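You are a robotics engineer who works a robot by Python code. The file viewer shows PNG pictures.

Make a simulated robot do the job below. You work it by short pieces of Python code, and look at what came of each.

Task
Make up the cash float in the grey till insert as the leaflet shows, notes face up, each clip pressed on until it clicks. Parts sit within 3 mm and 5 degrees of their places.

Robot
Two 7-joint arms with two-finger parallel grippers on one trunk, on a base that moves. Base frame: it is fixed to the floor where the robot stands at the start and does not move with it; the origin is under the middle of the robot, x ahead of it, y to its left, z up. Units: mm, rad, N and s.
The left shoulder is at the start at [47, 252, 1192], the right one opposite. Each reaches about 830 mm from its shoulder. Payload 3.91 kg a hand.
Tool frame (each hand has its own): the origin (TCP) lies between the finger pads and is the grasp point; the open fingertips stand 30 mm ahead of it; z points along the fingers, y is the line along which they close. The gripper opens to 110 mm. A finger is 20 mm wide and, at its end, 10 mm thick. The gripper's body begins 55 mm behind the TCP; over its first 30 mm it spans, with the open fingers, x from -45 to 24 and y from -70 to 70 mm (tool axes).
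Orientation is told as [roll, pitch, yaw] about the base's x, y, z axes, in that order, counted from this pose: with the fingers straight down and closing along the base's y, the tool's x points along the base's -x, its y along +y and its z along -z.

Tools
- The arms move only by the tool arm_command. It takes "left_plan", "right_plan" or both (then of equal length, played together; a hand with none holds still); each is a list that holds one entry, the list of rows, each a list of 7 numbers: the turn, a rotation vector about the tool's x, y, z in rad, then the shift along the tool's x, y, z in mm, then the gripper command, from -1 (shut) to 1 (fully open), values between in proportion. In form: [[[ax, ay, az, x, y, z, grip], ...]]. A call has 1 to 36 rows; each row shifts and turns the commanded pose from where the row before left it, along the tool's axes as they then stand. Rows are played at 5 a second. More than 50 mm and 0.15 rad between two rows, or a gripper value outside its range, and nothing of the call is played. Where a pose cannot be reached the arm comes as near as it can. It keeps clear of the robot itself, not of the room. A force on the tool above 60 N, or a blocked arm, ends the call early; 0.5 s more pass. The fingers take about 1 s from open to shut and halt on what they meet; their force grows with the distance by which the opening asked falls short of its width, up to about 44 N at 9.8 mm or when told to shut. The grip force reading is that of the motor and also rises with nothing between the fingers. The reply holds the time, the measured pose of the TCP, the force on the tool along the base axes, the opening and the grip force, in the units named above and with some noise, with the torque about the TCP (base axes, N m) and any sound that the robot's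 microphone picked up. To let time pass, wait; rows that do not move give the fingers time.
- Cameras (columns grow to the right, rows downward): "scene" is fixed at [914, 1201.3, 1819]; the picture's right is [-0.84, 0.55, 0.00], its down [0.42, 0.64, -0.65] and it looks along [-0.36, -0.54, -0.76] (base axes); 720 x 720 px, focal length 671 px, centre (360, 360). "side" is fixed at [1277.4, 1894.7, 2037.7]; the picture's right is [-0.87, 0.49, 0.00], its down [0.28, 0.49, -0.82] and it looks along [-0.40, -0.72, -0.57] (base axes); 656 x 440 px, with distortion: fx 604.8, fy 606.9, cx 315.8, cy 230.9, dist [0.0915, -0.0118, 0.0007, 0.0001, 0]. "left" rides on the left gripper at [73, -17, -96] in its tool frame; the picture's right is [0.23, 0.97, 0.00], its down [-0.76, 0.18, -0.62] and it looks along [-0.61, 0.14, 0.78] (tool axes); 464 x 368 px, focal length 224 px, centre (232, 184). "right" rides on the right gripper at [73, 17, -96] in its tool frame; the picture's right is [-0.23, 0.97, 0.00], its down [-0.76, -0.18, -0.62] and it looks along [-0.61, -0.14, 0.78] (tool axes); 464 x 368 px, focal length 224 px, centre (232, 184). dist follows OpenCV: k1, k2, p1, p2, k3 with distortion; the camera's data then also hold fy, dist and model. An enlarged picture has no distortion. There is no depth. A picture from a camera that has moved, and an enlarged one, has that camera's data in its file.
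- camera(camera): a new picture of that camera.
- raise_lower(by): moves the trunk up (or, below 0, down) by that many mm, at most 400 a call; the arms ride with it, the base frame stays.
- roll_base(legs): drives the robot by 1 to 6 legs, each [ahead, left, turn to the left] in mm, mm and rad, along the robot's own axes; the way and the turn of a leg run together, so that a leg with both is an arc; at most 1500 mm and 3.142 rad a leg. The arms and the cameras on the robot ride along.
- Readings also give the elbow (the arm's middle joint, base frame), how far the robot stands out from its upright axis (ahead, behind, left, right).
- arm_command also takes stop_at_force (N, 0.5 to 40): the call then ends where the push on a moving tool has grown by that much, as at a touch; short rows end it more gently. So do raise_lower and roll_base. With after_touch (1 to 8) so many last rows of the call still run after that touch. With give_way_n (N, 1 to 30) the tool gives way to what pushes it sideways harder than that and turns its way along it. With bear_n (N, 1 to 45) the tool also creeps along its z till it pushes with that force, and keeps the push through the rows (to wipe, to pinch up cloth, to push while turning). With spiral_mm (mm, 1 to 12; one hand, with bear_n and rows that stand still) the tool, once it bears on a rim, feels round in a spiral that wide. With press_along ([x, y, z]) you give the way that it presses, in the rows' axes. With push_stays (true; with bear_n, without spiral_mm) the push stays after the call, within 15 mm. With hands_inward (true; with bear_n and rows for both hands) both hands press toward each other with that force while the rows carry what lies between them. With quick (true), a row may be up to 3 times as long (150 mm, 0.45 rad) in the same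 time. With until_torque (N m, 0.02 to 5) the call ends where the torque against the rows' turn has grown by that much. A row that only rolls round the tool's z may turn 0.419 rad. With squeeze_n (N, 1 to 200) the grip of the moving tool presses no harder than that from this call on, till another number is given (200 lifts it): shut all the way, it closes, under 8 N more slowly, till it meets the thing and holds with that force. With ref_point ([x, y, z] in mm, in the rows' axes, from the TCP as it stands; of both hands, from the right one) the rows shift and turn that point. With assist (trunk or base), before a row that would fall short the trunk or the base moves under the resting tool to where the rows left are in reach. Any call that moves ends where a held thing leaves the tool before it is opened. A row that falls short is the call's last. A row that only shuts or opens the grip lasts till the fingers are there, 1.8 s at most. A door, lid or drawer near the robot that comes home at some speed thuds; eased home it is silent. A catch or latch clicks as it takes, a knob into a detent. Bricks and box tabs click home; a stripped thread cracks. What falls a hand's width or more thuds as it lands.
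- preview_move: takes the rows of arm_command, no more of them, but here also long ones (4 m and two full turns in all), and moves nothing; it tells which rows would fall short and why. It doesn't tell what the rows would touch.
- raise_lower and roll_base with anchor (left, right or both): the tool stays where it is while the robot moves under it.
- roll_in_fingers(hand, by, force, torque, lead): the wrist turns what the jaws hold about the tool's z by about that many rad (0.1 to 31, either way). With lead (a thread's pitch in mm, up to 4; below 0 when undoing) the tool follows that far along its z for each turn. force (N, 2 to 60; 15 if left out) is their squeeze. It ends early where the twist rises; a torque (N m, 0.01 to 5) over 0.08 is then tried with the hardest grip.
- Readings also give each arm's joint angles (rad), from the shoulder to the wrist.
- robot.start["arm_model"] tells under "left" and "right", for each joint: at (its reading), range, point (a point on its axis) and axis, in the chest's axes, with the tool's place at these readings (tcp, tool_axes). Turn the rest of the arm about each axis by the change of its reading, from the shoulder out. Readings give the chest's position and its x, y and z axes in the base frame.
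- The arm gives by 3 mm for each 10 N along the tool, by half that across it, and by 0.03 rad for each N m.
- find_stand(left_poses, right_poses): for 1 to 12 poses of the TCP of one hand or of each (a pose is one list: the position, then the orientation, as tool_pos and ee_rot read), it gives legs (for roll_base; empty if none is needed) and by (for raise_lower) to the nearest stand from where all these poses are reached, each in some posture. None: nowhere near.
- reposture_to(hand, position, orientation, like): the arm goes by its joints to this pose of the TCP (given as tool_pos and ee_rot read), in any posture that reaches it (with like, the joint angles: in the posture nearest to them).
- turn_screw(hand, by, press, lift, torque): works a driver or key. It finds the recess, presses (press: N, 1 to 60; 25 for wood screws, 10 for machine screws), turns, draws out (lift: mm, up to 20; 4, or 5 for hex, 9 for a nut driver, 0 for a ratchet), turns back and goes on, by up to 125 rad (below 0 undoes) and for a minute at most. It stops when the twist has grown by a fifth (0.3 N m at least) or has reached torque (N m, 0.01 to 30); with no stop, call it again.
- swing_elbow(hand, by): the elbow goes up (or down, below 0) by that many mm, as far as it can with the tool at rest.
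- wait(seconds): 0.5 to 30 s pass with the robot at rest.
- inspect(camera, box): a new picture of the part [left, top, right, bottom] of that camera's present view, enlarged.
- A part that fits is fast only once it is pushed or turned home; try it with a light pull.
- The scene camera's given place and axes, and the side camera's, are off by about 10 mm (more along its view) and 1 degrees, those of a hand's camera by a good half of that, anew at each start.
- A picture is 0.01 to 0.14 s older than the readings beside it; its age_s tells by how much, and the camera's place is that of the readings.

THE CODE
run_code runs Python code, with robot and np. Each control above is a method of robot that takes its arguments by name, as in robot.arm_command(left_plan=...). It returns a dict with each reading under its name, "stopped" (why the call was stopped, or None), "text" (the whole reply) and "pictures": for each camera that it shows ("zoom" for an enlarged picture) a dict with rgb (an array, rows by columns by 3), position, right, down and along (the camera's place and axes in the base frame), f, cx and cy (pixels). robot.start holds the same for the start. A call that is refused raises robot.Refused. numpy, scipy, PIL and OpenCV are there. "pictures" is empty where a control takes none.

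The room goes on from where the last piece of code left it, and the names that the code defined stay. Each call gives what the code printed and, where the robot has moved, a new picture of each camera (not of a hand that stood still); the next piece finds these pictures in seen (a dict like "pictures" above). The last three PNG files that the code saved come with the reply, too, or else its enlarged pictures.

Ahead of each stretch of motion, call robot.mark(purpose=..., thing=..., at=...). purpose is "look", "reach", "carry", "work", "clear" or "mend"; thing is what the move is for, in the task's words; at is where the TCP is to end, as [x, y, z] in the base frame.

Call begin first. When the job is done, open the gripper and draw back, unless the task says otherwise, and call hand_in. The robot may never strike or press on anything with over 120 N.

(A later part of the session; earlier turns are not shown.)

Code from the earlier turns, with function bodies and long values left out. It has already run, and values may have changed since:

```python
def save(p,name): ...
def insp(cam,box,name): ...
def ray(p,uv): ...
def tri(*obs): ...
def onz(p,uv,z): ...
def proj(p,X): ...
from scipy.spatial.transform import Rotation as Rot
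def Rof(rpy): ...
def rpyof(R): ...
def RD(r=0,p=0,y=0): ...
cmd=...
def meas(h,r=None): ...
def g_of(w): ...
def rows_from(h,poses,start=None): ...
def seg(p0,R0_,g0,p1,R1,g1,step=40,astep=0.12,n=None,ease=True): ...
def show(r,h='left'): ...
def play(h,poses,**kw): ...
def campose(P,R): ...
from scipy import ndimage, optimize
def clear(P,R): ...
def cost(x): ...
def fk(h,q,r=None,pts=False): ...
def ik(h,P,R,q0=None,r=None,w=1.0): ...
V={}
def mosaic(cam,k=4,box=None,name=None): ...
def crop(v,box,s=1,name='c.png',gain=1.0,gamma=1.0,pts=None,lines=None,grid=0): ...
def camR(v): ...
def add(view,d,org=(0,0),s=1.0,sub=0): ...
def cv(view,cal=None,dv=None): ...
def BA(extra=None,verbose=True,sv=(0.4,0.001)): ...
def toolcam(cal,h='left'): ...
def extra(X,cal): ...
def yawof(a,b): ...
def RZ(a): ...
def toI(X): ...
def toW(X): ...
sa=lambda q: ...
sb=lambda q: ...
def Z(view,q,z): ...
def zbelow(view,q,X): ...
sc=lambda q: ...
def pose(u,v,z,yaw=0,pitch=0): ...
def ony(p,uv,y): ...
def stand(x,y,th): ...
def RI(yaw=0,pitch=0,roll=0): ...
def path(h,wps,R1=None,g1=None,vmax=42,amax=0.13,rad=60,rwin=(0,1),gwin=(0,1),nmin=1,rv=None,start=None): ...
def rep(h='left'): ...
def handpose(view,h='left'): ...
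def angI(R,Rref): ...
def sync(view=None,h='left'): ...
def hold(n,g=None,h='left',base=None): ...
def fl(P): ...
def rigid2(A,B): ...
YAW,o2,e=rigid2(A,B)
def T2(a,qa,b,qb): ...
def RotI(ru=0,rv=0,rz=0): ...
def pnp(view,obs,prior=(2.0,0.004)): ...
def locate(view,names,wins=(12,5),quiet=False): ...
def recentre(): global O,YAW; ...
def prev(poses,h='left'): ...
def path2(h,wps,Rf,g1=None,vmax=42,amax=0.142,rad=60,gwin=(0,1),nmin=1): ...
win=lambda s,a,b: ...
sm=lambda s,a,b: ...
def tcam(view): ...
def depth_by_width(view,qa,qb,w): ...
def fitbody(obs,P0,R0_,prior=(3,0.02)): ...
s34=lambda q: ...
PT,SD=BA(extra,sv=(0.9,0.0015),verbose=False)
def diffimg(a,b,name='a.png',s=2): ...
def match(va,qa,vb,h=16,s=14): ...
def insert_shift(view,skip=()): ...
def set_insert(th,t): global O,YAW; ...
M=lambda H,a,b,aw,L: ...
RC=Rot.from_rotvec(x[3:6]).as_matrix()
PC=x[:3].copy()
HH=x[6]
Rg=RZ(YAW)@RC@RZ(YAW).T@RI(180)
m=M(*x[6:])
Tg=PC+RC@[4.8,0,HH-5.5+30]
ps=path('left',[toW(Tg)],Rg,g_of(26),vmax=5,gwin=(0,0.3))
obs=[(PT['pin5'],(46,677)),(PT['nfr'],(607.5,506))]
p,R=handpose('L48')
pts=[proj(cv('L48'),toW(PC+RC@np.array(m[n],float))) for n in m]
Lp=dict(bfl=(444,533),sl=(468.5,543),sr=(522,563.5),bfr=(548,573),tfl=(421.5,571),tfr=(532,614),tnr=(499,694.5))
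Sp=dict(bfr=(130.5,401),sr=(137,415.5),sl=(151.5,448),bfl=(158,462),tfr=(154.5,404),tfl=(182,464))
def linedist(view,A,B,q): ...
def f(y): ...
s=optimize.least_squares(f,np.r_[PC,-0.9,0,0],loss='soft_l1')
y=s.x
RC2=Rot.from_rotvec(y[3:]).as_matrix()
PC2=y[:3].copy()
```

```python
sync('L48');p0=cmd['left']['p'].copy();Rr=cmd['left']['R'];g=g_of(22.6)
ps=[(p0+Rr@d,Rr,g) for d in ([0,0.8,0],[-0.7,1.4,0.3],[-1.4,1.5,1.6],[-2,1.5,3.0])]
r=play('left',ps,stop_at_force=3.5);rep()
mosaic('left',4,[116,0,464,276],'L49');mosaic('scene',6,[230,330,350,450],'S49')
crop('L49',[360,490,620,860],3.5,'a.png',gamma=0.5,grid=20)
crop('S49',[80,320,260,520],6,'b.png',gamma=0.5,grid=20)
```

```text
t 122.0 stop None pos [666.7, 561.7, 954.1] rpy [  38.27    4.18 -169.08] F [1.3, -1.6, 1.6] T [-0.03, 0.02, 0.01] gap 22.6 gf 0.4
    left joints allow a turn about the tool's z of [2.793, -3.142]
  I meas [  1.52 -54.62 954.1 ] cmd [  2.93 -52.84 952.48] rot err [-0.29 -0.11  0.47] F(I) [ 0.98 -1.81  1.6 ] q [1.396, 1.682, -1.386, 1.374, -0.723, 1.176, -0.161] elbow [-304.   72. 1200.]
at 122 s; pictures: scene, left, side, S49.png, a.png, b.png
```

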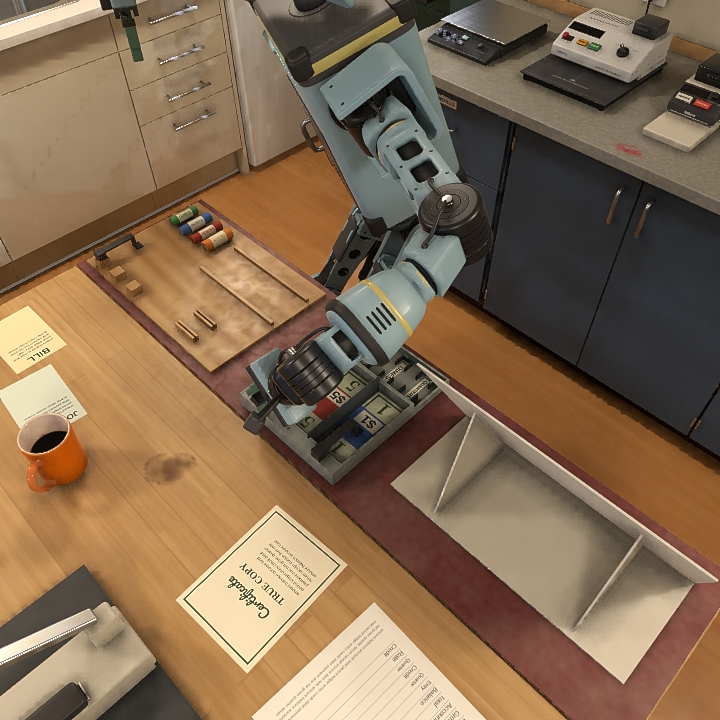

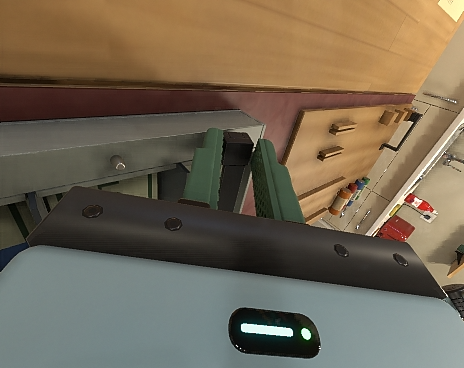

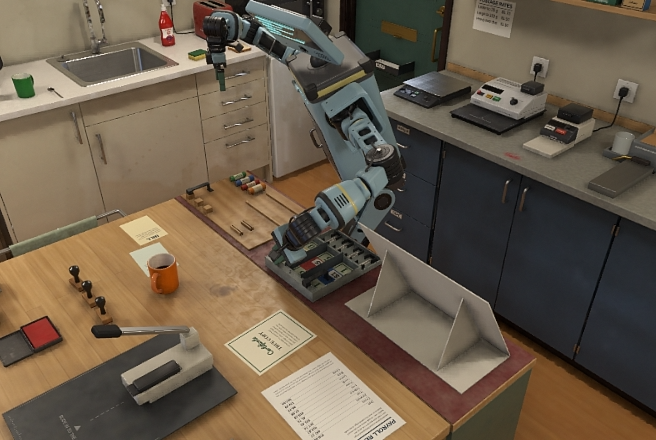

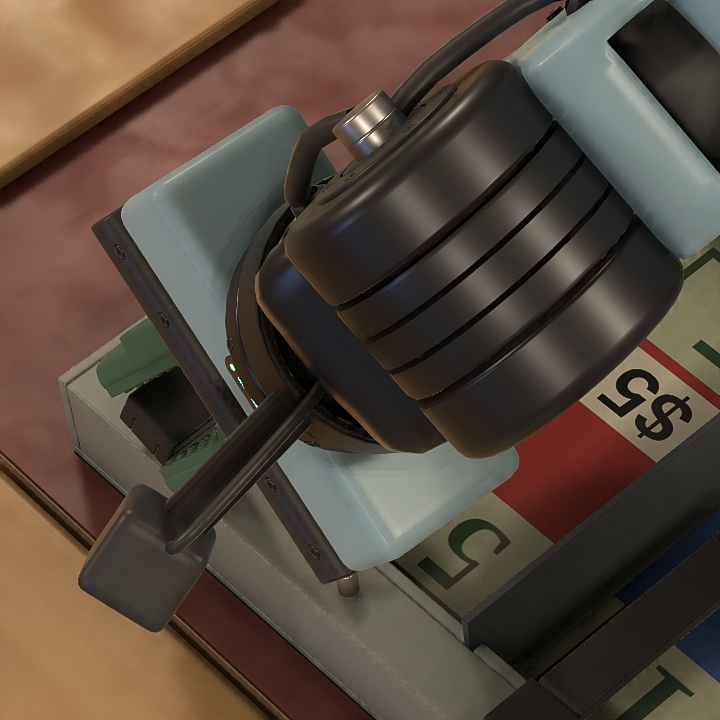

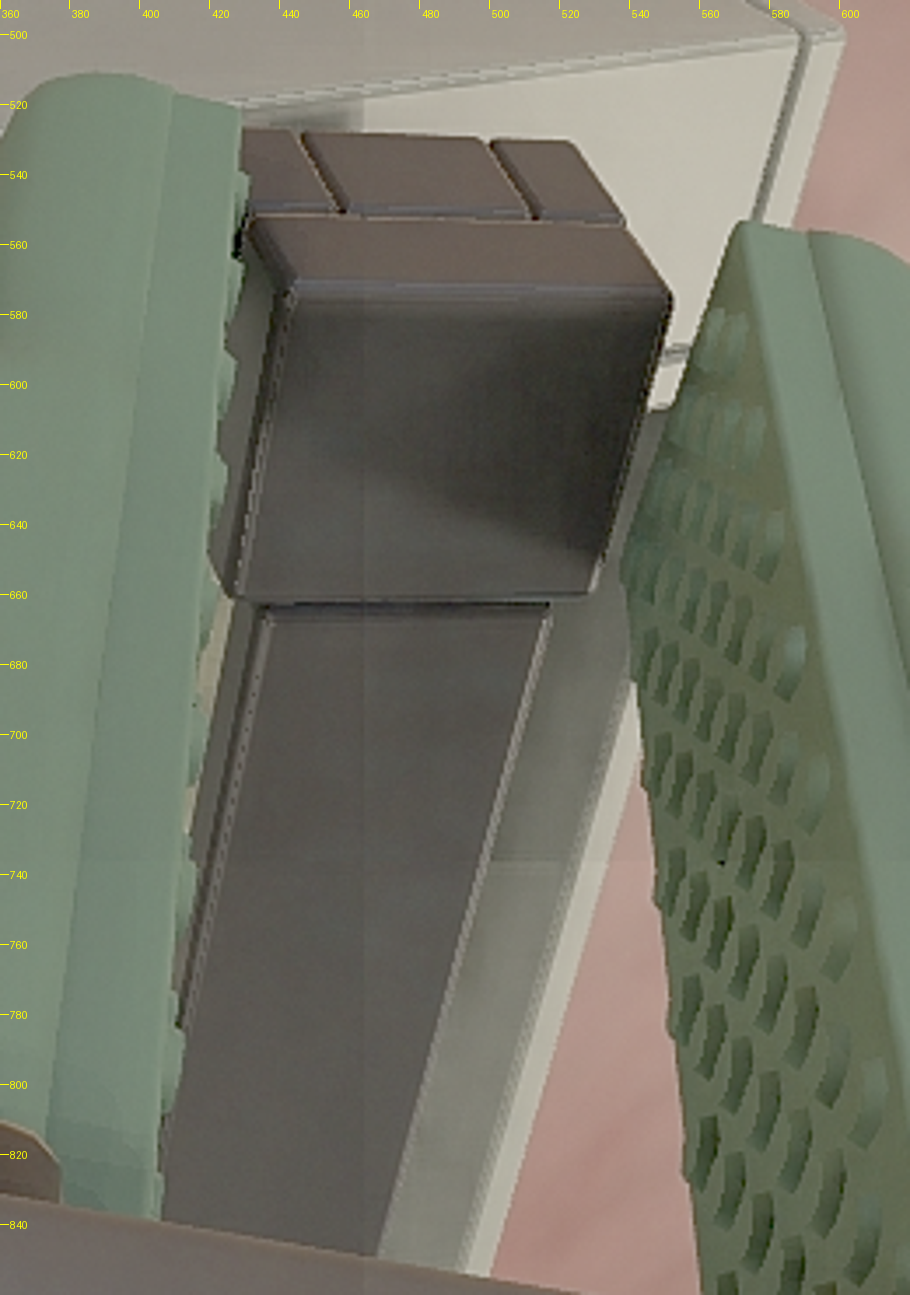

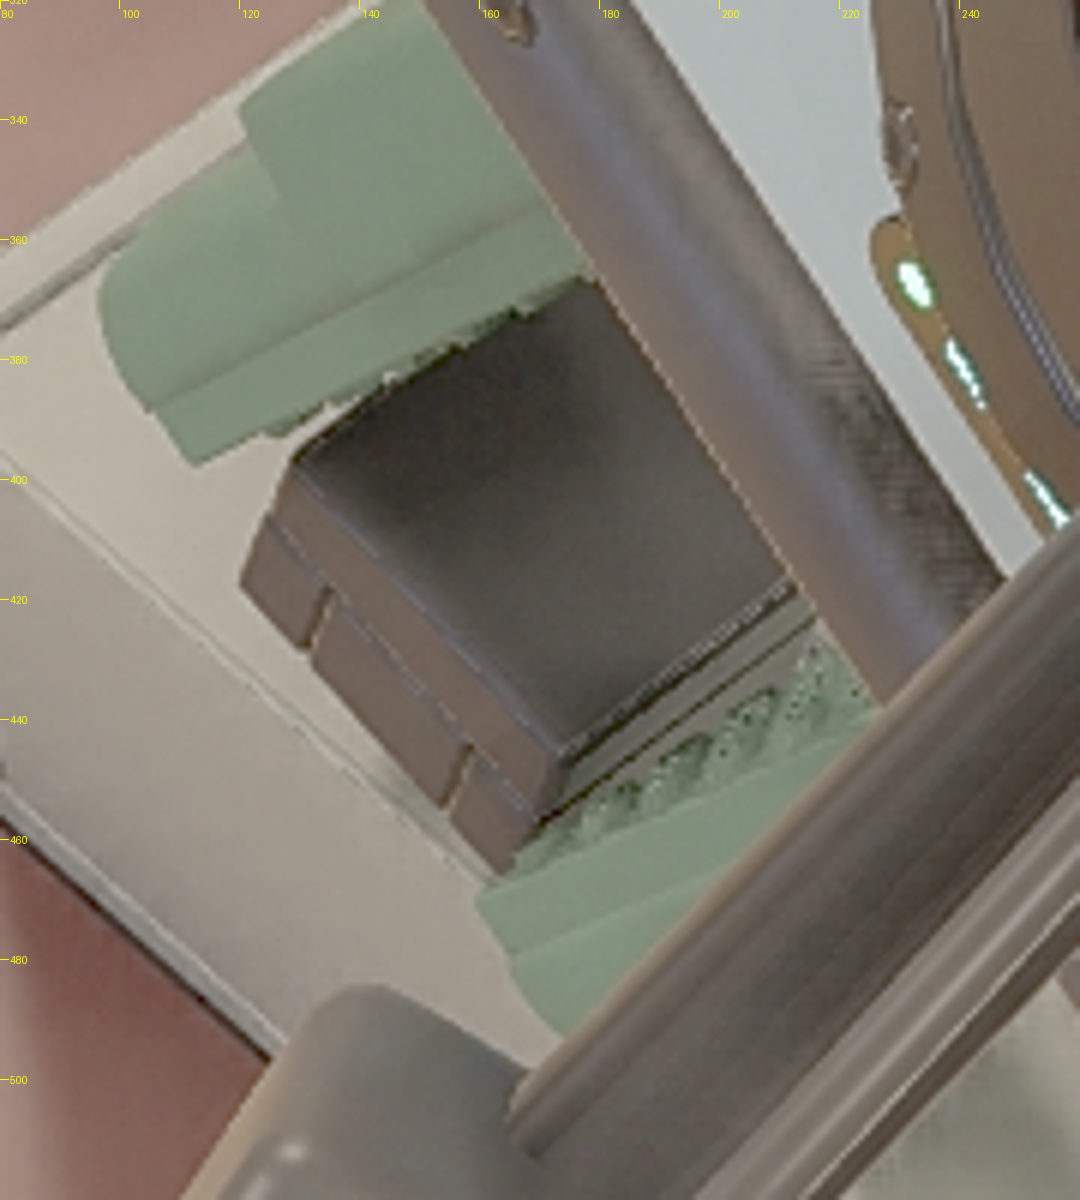

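```python
obs=[(PT['pin5'],(19.5,668)),(PT['nfr'],(602,499))]
crop('L49',[0,580,140,720],5,'a.png',gamma=0.7,grid=20)
def fitclip(views,lines,y0):
    def f(y):
        R=RZ(YAW)@Rot.from_rotvec(y[3:6]).as_matrix();P=toW(y[:3]);o=[]
        for v,d in views.items():
            for n in d: o+=list((proj(cv(v),P+R@np.array(m[n],float))-d[n])/(1.5 if v[0]=='L' else 1.))
        for v,sy,q in lines: o.append(linedist(v,P+R@[-9,7.6*sy,HH],P+R@[-75,7.6*sy,HH],q)/1.5)
        return np.array(o)
    s=optimize.least_squares(f,y0,loss='soft_l1');y=s.x
    print(y[:3],np.degrees(y[3:]),s.fun.round(1));return y[:3].copy(),Rot.from_rotvec(y[3:]).as_matrix()
print(pnp('L49',obs),V['L49']['dv'])
p,R=handpose('L49');print(toI(p),angI(R,Rg))
PC3,RC3=fitclip({'L49':dict(sl=(446.5,528),sr=(499,530),bfr=(523,530),tfl=(443,572),tfr=(552,574),tnr=(529.5,660),tnl=(426,661)),'S49':dict(bfr=(120,417),sr=(131.5,429.5),sl=(154.5,455),bfl=(164,466),tfr=(129,396),tfl=(173.5,446))},[('L49',-1,(517,664)),('L49',-1,(468,850)),('L49',1,(436,664))],np.r_[PC,-0.3,0,0])
for sx in (1,-1):
    for sy in (1,-1):
        a,b=PC3+RC3@[9*sx,10*sy,0],PC3+RC3@[9*sx,10*sy,HH]
        print(sx,sy,a,b,'tool',R.T@(toW(a)-p),R.T@(toW(b)-p))
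for q in [(-72,10,-21),(-72,-10,-21),(-90,10,-21),(-90,-10,-21),(-79,7.5,HH),(-79,-7.5,HH)]: print(q,PC3+RC3@q)
print('tips seen',T2('L49',(429,521),'S49',(159.5,470.5)),T2('L49',(572.5,553),'S49',(113,398)))
```

```text
[0.04 0.06] [-0.08  0.2  -0.4   0.    0.   -0.  ]
[  2.23 -53.12 952.99] [0.02 0.11 0.27]
[ -0.02 -77.45 917.52] [-21.23  -3.04   2.23] [-0.   0.2  0.6  0.1  0.4  1.5  0.   0.  -0.  -0.2 -0.6 -0.8  0.2 -0.2  0.5 -0.  -0.8 -0.1 -0.3  0.2  1.8  0.5 -0.6  0.1  0.7  0.2 -0.  -0.2  0.5]
1 1 [  8.67 -67.71 914.3 ] [  7.82 -62.46 927.82] tool [  3.64 -12.67  39.72] [ 3.76 -8.42 25.83]
1 -1 [  9.24 -86.34 921.56] [  8.38 -81.09 935.08] tool [ 4.7   6.42 45.58] [ 4.82 10.68 31.68]
-1 1 [ -9.29 -68.57 913.49] [-10.14 -63.32 927.02] tool [-14.33 -11.72  39.86] [-14.21  -7.47  25.97]
-1 -1 [ -8.72 -87.2  920.75] [ -9.58 -81.95 934.28] tool [-13.27   7.37  45.72] [-13.16  11.63  31.82]
(-72, 10, -21) [-70.91 -79.16 891.13]
(-72, -10, -21) [-70.35 -97.78 898.39]
(-90, 10, -21) [-88.88 -80.02 890.33]
(-90, -10, -21) [-88.31 -98.64 897.59]
(-79, 7.5, np.float64(14.530371457811134)) [-79.92 -69.   924.8 ]
(-79, -7.5, np.float64(14.530371457811134)) [-79.5  -82.97 930.24]
tips seen (array([ 13.2 , -63.87, 921.1 ]), [0.1, 0.1]) (array([ 12.51, -81.96, 937.  ]), [0.2, 0.2])
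at 122 s; pictures: a.png
```

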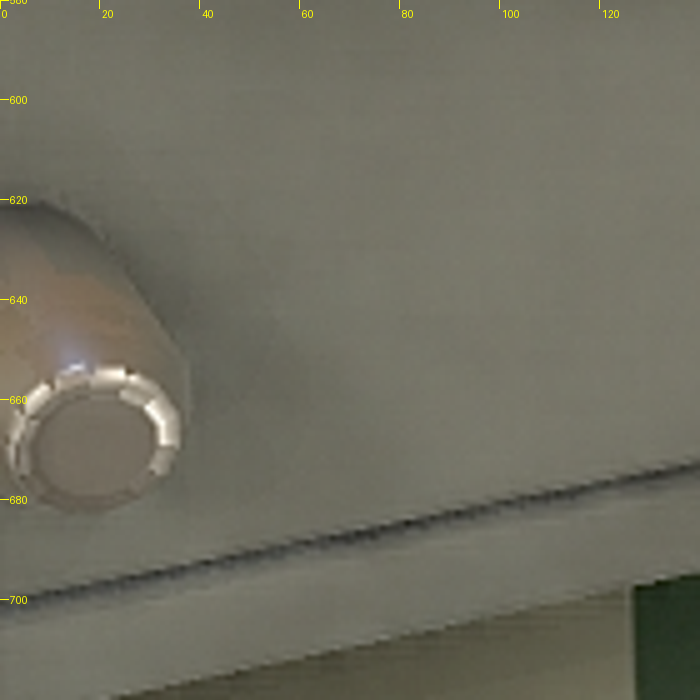

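```python
sync('L49');p0=cmd['left']['p'].copy();Rr=cmd['left']['R']
tip0=toI(p0+Rr@[0,-11.3,31]);print(tip0)
R1=RI(180+5);rv=Rot.from_matrix(R1@Rr.T).as_rotvec()
print(toI(toW([0,0,0])+R1@[-80,0,0]))
tip1=np.array([-1.0,-61.8,919.7])
n=12;k=np.arange(1,n+1);vv=np.minimum(1,np.minimum(k,n+1-k)/3.);ss=np.cumsum(vv)/vv.sum()
ps=[]
for t in ss:
    Rt=Rot.from_rotvec(rv*t).as_matrix()@Rr;w=22.6 if t<0.3 else 27
    wq=22.6+(27-22.6)*sm(t,0.3,0.5)
    tip=tip0+(tip1-tip0)*t+np.array([0,0,1.2*np.sin(np.pi*t)])
    P=toW(tip)-Rt@[0,-wq/2,31];ps.append((P,Rt,g_of(w)))
    print(round(t,2),toI(P),toI(P+Rt@[0,-wq/2,31]),toI(P+Rt@[0,wq/2,31]),toI(P+Rt@[-10,-wq/2-10,31])[2].round(1))
prev(ps)
```

```text
[  4.48 -63.4  921.72]
[-79.7   -6.97   0.  ]
0.03 [  2.12 -53.77 953.28] [  4.3  -63.35 921.78] [  3.44 -81.42 935.32] 915.1
0.1 [  1.9  -55.08 953.79] [  3.94 -63.24 921.89] [  3.29 -81.9  934.63] 915.6
0.2 [  1.59 -57.07 954.42] [  3.39 -63.08 922.02] [  3.06 -82.55 933.5 ] 916.4
0.3 [  1.31 -59.09 954.82] [  2.84 -62.92 922.09] [  2.83 -83.11 932.25] 917.1
0.4 [  1.07 -62.13 955.41] [  2.29 -62.76 922.05] [  2.62 -85.6  931.71] 917.8
0.5 [  0.88 -65.23 955.61] [  1.74 -62.6  921.91] [  2.47 -88.1  930.75] 918.4
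0.6 [  0.7  -67.31 955.11] [  1.19 -62.44 921.65] [  2.27 -88.46 928.78] 918.8
0.7 [  0.55 -69.36 954.34] [  0.65 -62.28 921.28] [  2.06 -88.7  926.65] 919.1
0.8 [  0.41 -71.37 953.33] [  0.1  -62.12 920.81] [  1.84 -88.82 924.41] 919.4
0.9 [  0.28 -73.34 952.11] [ -0.45 -61.96 920.27] [  1.61 -88.82 922.08] 919.6
0.97 [  0.21 -74.62 951.19] [ -0.82 -61.85 919.89] [  1.44 -88.75 920.49] 919.7
1.0 [  0.18 -75.25 950.7 ] [ -1.  -61.8 919.7] [  1.35 -88.7  919.7 ] 919.7
12 every row is in reach
at 122 s; pictures: scene, side
```

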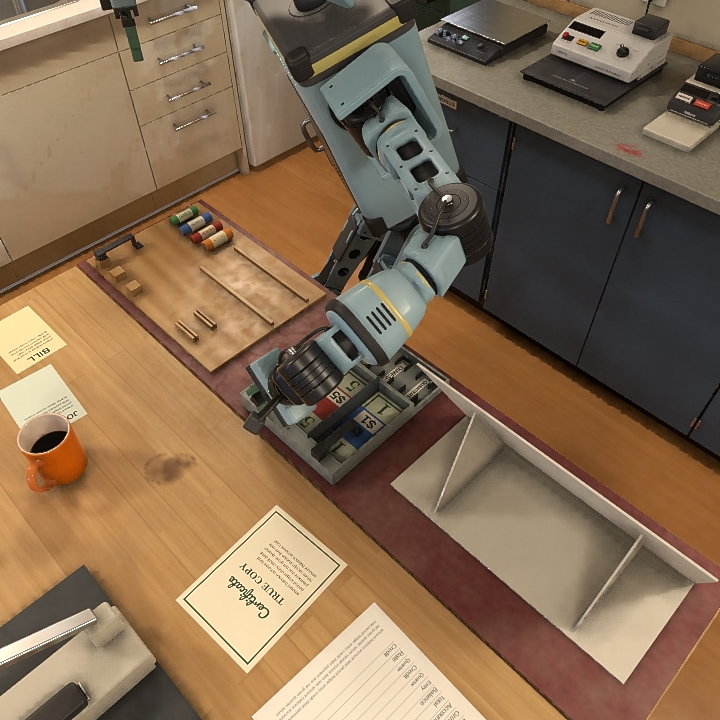

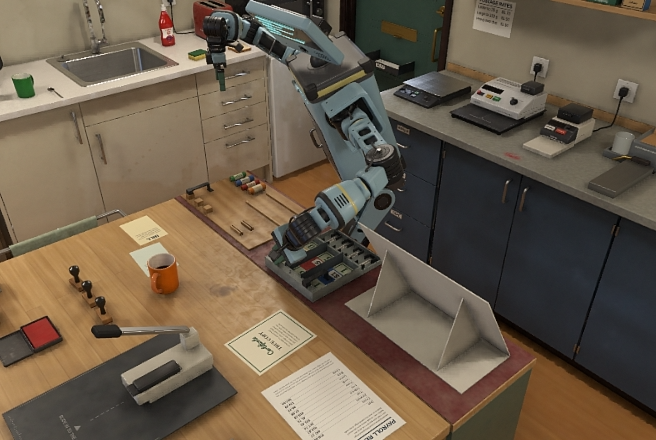

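```python
R1=RI(183);rv=Rot.from_matrix(R1@Rr.T).as_rotvec()
tc0=toI(p0+Rr@[0,0,31]);ez=RZ(YAW).T@(-Rr[:,2]);print(tc0,ez)
ps=[(p0+Rr@[0.3*d/3,0,-d],Rr,g_of(22.6)) for d in (2,6,11)]
a=tc0+ez*11+[1.1,0,0];b=np.array([0.3,-75.3,942.5])
n=7;k=np.arange(1,n+1);vv=np.minimum(1,(n+1-k)/3.);ss=np.cumsum(vv)/vv.sum()
for t in ss:
    Rt=Rot.from_rotvec(rv*t).as_matrix()@Rr;w=22.6+(32-22.6)*min(1,max(0,(t-0.2)*1.5))
    c=a+(b-a)*t+np.array([0,2.5,4])*np.sin(np.pi*t)
    P=toW(c)-Rt@[0,0,31];ps.append((P,Rt,g_of(w)))
    print(round(t,2),toI(P),toI(P+Rt@[0,-w/2,31]),toI(P+Rt@[0,w/2,31]),toI(P+Rt@[-10,-w/2-10,31]))
prev(ps)
r=play('left',ps,stop_at_force=6);rep();print(r.get('heard'))
mosaic('left',4,[116,0,464,276],'L50');mosaic('scene',6,[230,330,350,450],'S50')
```

```text
[  4.   -72.28 928.69] [-0.06  0.62  0.78]
0.17 [  2.16 -49.53 966.47] [  4.06 -56.27 934.23] [  3.5  -75.47 946.13] [ -5.68 -47.83 928.39]
0.33 [  1.68 -53.28 970.47] [  3.17 -55.54 937.25] [  2.99 -77.64 947.76] [ -6.75 -46.64 932.51]
0.5 [  1.25 -57.77 973.18] [  2.26 -55.22 939.52] [  2.51 -80.57 948.3 ] [ -7.83 -45.98 935.93]
0.67 [  0.89 -63.05 974.47] [  1.32 -55.64 941.02] [  2.06 -84.09 947.45] [ -8.92 -46.19 938.61]
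0.83 [  0.57 -68.99 974.44] [  0.37 -56.76 941.89] [  1.62 -88.07 945.39] [-10.01 -47.24 940.68]
0.94 [  0.38 -73.18 973.88] [ -0.24 -58.35 942.31] [  1.3  -90.29 943.5 ] [-10.71 -48.85 941.91]
1.0 [  0.3 -75.3 973.5] [ -0.54 -59.32 942.5 ] [  1.14 -91.28 942.5 ] [-11.05 -49.86 942.5 ]
10 every row is in reach
t 124.6 stop None pos [667.5, 539.5, 974.6] rpy [   0.29    0.23 -166.27] F [-0.2, -0.1, -0.1] T [0.0, 0.01, -0.02] gap 31.1 gf 0.0
    left joints allow a turn about the tool's z of [3.491, -2.269]
  I meas [ -1.84 -76.58 974.6 ] cmd [  0.3 -75.3 973.5] rot err [-0.27 -0.24 -0.04] F(I) [-0.22 -0.06 -0.1 ] q [1.379, 1.6, -1.105, 1.691, -1.564, 1.47, 0.597] elbow [-280.   57. 1193.]
None
at 125 s; pictures: scene, left, side, L50.png, S50.png
```

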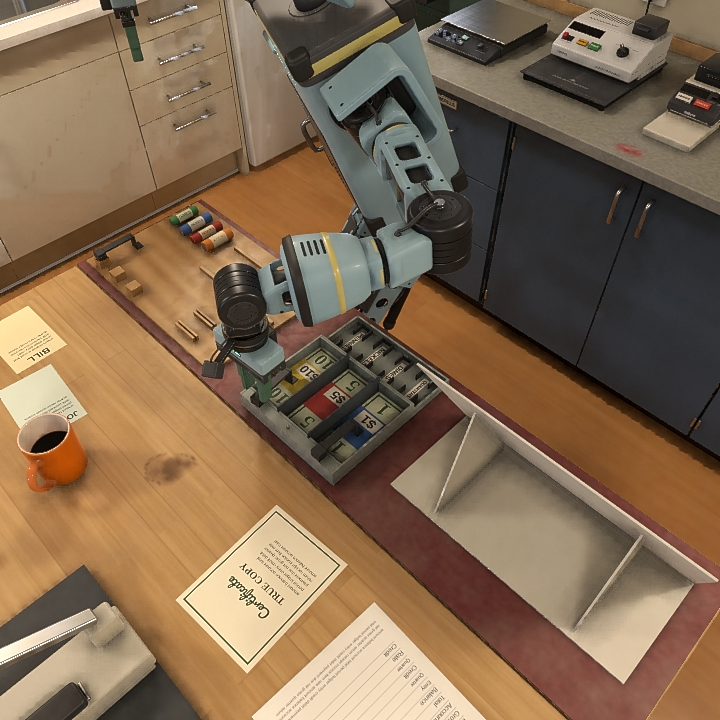

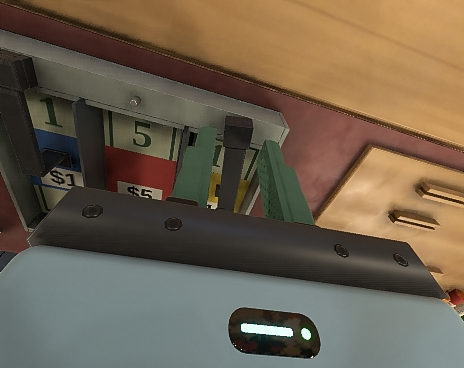

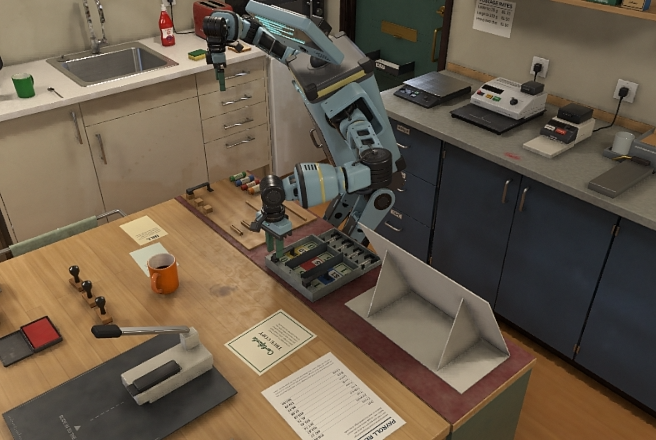

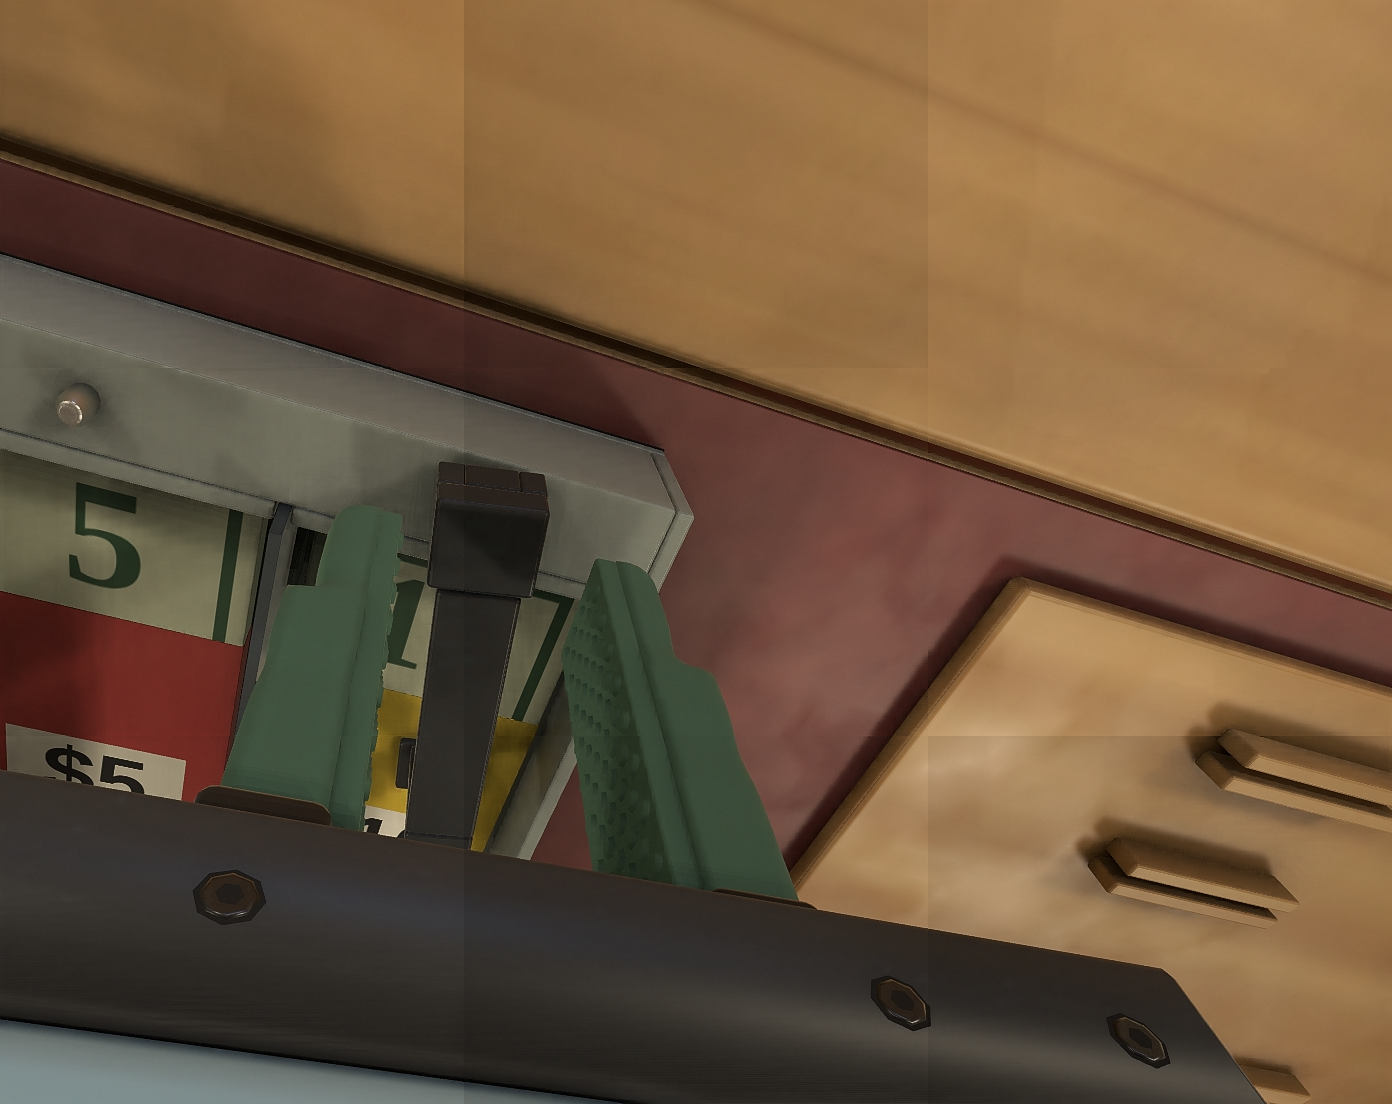

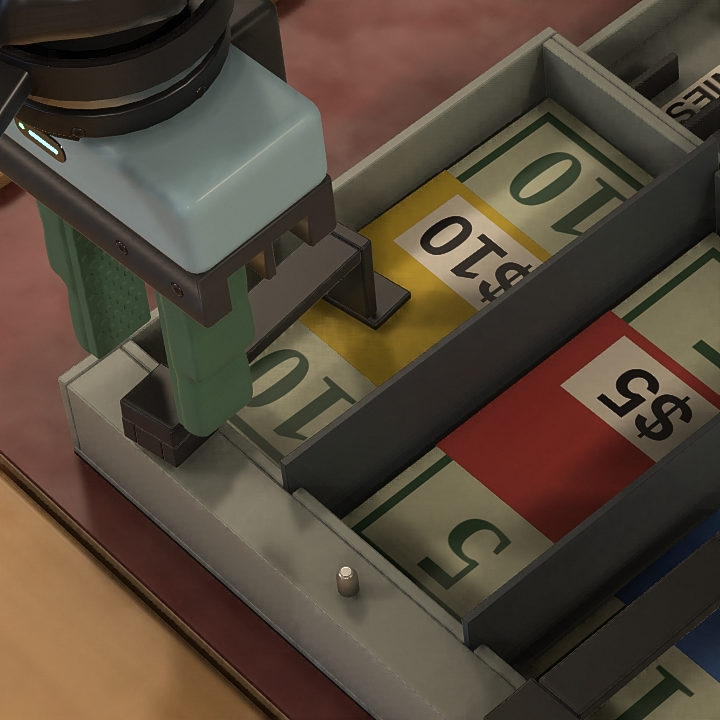

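```python
obs=[(PT['pin5'],(70,411.5)),(PT['nfr'],(694,517))]
print(pnp('L50',obs),V['L50']['dv'])
p,R=handpose('L50');print(toI(p),angI(R,RI(180)))
crop('L50',[380,440,620,860],3,'a.png',gamma=0.5,grid=20)
crop('S50',[100,340,230,490],6,'b.png',gamma=0.5,grid=20)
crop('S50',[290,200,430,350],6,'c.png',gamma=0.5,grid=20)
```

```text
[0.08 0.11] [ 0.38 -0.83  0.29  0.    0.   -0.  ]
[ -1.42 -74.73 973.84] [-0.25 -0.33  3.01]
at 125 s; pictures: a.png, b.png, c.png
```

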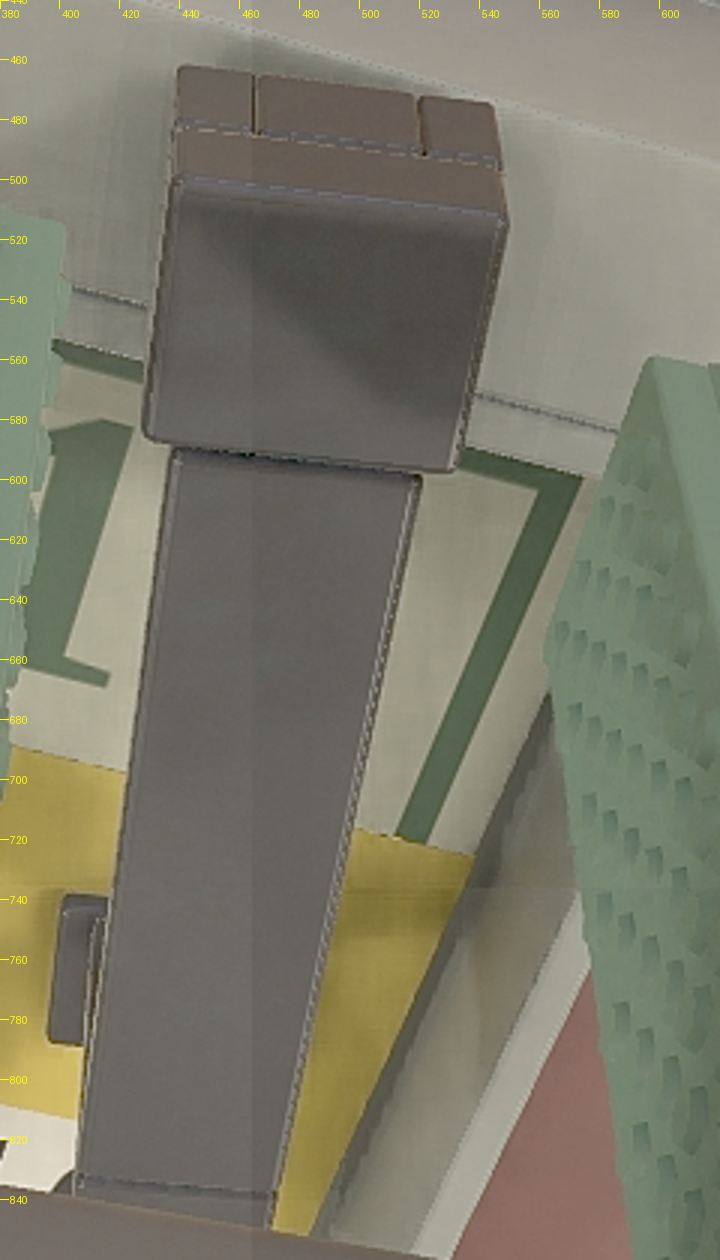

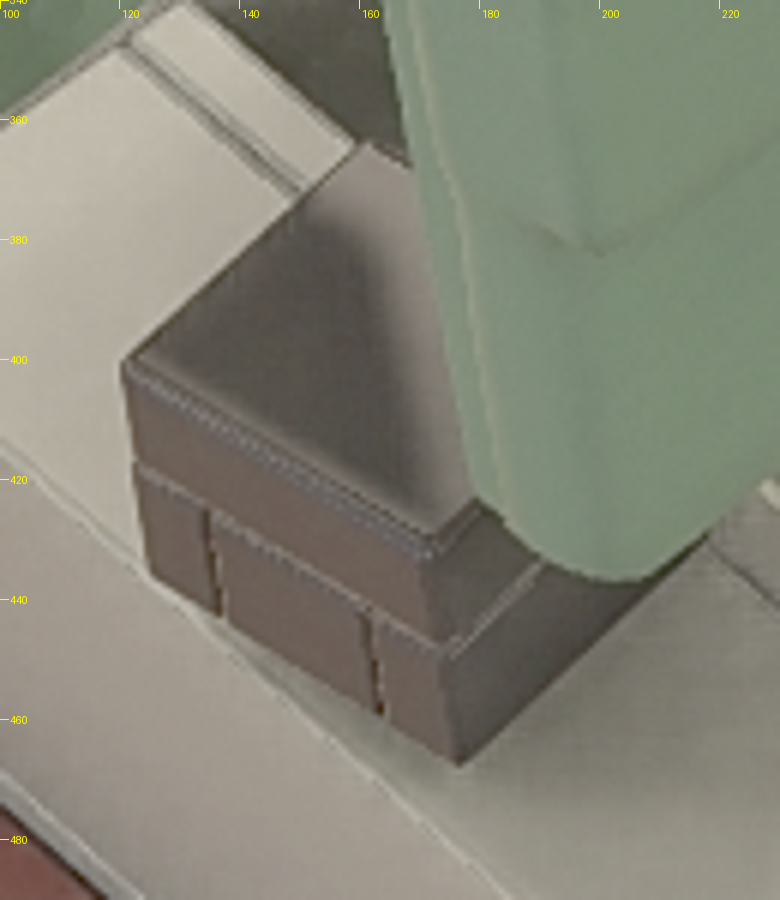

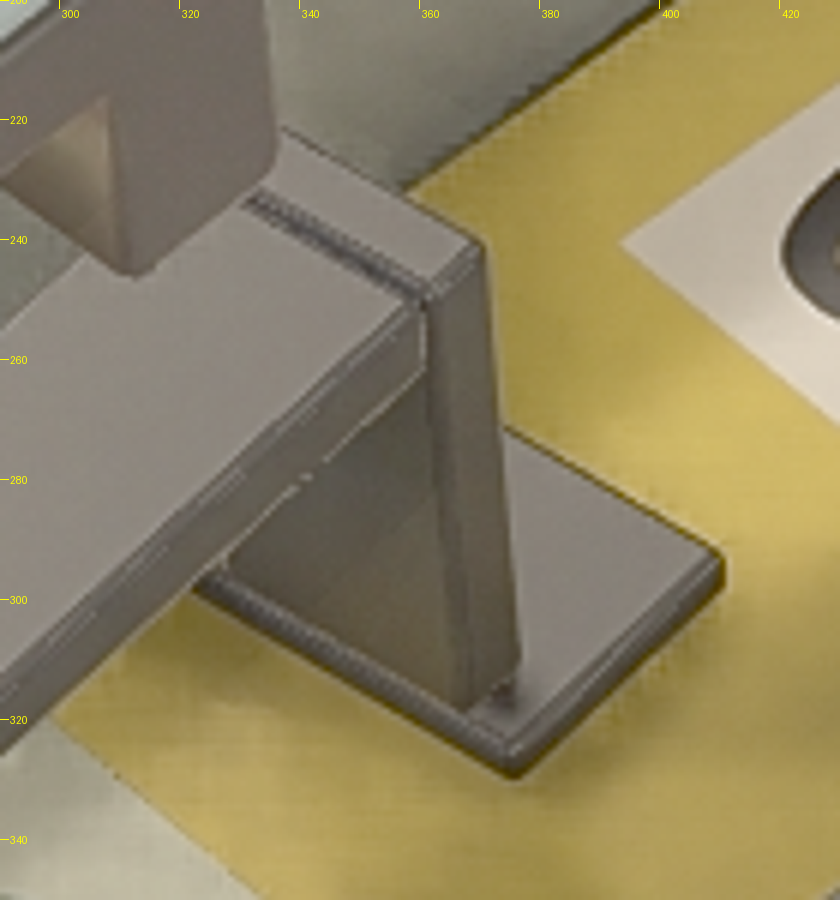

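```python
PC4,RC4=fitclip({'L50':dict(bfl=(440,462),sl=(465.5,465),sr=(519,471.5),bfr=(544.5,474.5),tfl=(439,500),tfr=(548,512),tnr=(532,597),tnl=(428.5,586),arml=(406,835),armr=(471.5,838.5)),'S50':dict(bfr=(125,435.5),sr=(137,443),sl=(164,460),bfl=(176.5,467.5),tfr=(120.5,400.5),tfl=(172.5,432),tnr=(160.5,364),arml=(361,250),legl=(370.5,241))},[],np.r_[PC3,0,0,0.15])
crop('L46',[360,410,580,830],3,'a.png',gamma=0.5,grid=20)
crop('S46',[290,360,420,510],6,'b.png',gamma=0.5,grid=20)
crop('S46',[520,210,650,360],6,'c.png',gamma=0.5,grid=20)
```

```text
[  0.32 -74.76 916.83] [ 0.98 -2.65  8.85] [ 0.   0.6 -0.2 -0.2 -0.1 -0.2 -0.8  0.8 -0.  -0.6  1.   0.2 -0.4  0.6 -0.2  0.4  0.5 -0.8 -0.1  0.5  0.4 -0.2  0.   0.4 -0.3 -0.4  0.2 -0.9 -0.8
  1.4 -1.1  1.3  1.3 -0.3  0.3 -0.5 -1.8  1.7]
at 125 s; pictures: a.png, b.png, c.png
```

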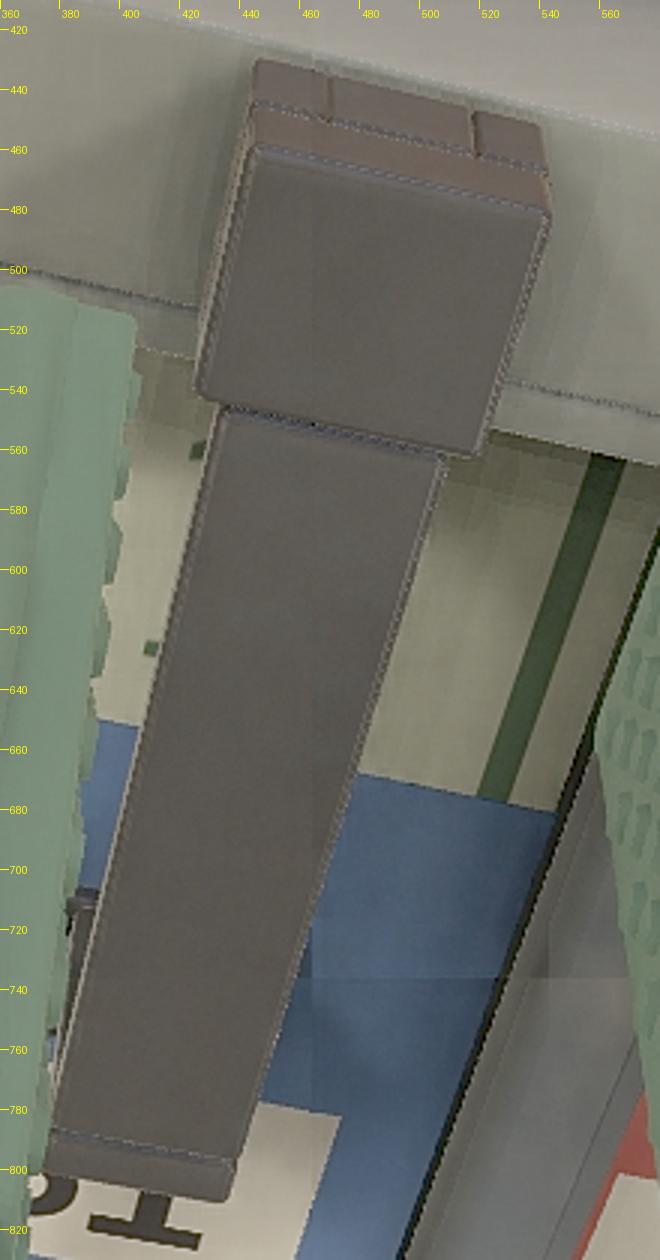

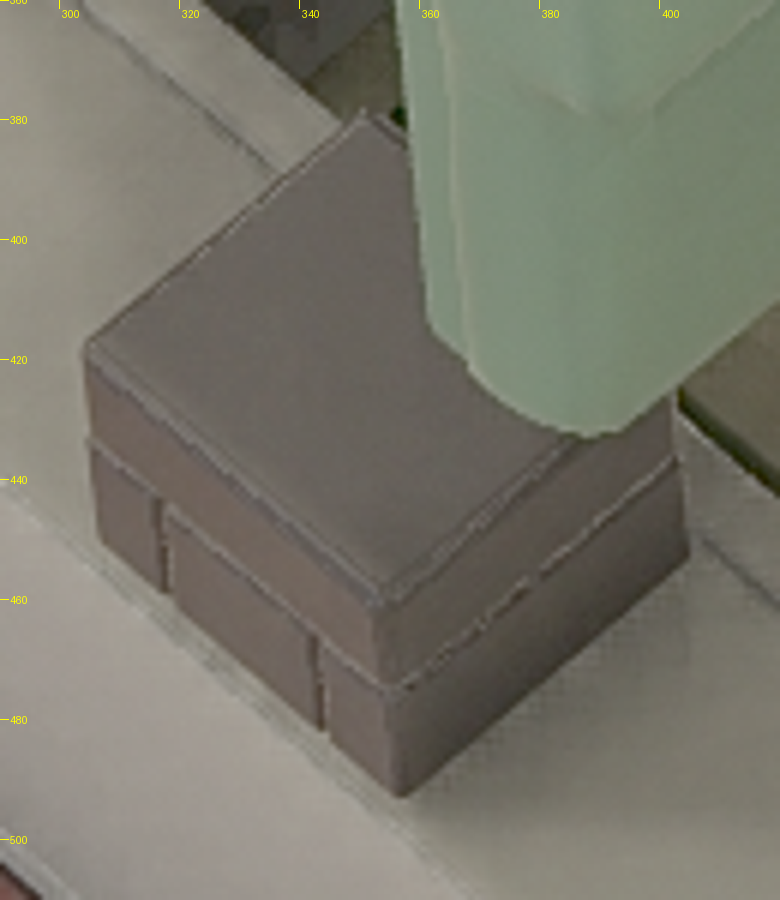

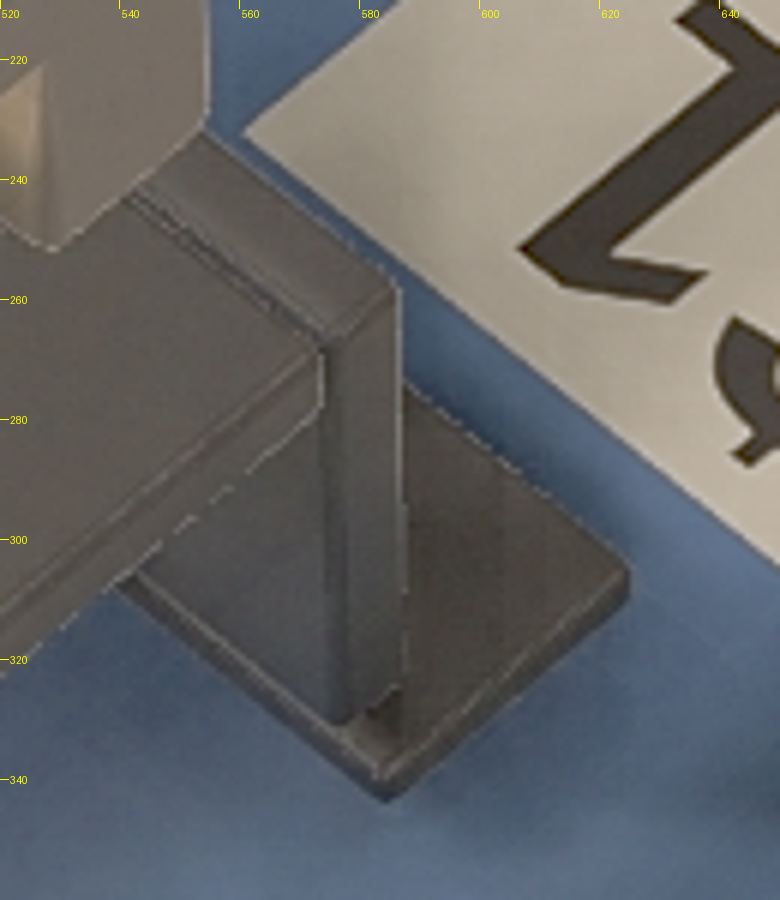

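```python
PC1,RC1=fitclip({'L46':dict(bfl=(446.5,429.5),sl=(470.5,435),sr=(518.5,447),bfr=(540,452),tfl=(444.5,459),tfr=(543,481),tnr=(519,562),tnl=(427,542),arml=(377.5,787),armr=(438.5,798)),'S46':dict(bfr=(306.5,450),sr=(318.5,459.5),sl=(344.5,482.5),bfl=(357,493),tfr=(304.5,418),tfl=(354,460.5),tnr=(351,379),arml=(574,267.5),legl=(586.5,258))},[],np.r_[0,75,915,0,0,0.])
sync('L50')
RCg=Rot.from_rotvec(np.radians([0.5,-2.4,8.85])).as_matrix()
Rg=RZ(YAW)@RCg@RZ(YAW).T@RI(180)
Tg=PC4+RCg@[0,0,33.5];print(Tg)
ps=path('left',[toW(Tg+[0,0,12]),toW(Tg)],Rg,g_of(31),vmax=6,rwin=(0,0.5),rad=5)
prev(ps)
r=play('left',ps,stop_at_force=4);rep();print(r.get('heard'))
mosaic('left',4,[116,0,464,276],'L51');mosaic('scene',6,[230,330,350,450],'S51')
```

```text
[ -0.19  75.15 914.95] [ 0.37 -0.17  0.36] [ 0.1  0.6 -0.6 -0.4 -0.5 -0.7 -0.3  0.3  0.4 -0.6  0.8  0.1  0.3  0.  -0.7 -0.3  0.4  0.1  0.2 -0.1  0.8 -1.1 -0.1  0.3 -0.2 -0.4  0.1 -1.1 -0.9
  0.4 -0.1  1.   1.1 -0.6  1.4 -0.5 -2.5  1.8]
[ -1.06 -75.16 950.3 ]
6 every row is in reach
t 126.4 stop None pos [669.6, 540.3, 949.3] rpy [  -0.46    1.83 -160.77] F [-0.8, 0.2, 0.1] T [0.03, 0.0, -0.01] gap 31.1 gf 0.1
    left joints allow a turn about the tool's z of [3.665, -2.269]
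  I meas [  0.37 -76.19 949.3 ] cmd [ -1.06 -75.16 950.3 ] rot err [ 0.05  0.61 -0.38] F(I) [-0.75  0.35  0.1 ] q [1.337, 1.595, -1.134, 1.705, -1.606, 1.388, 0.719] elbow [-281.   60. 1192.]
None
at 126 s; pictures: scene, left, side, L51.png, S51.png
```

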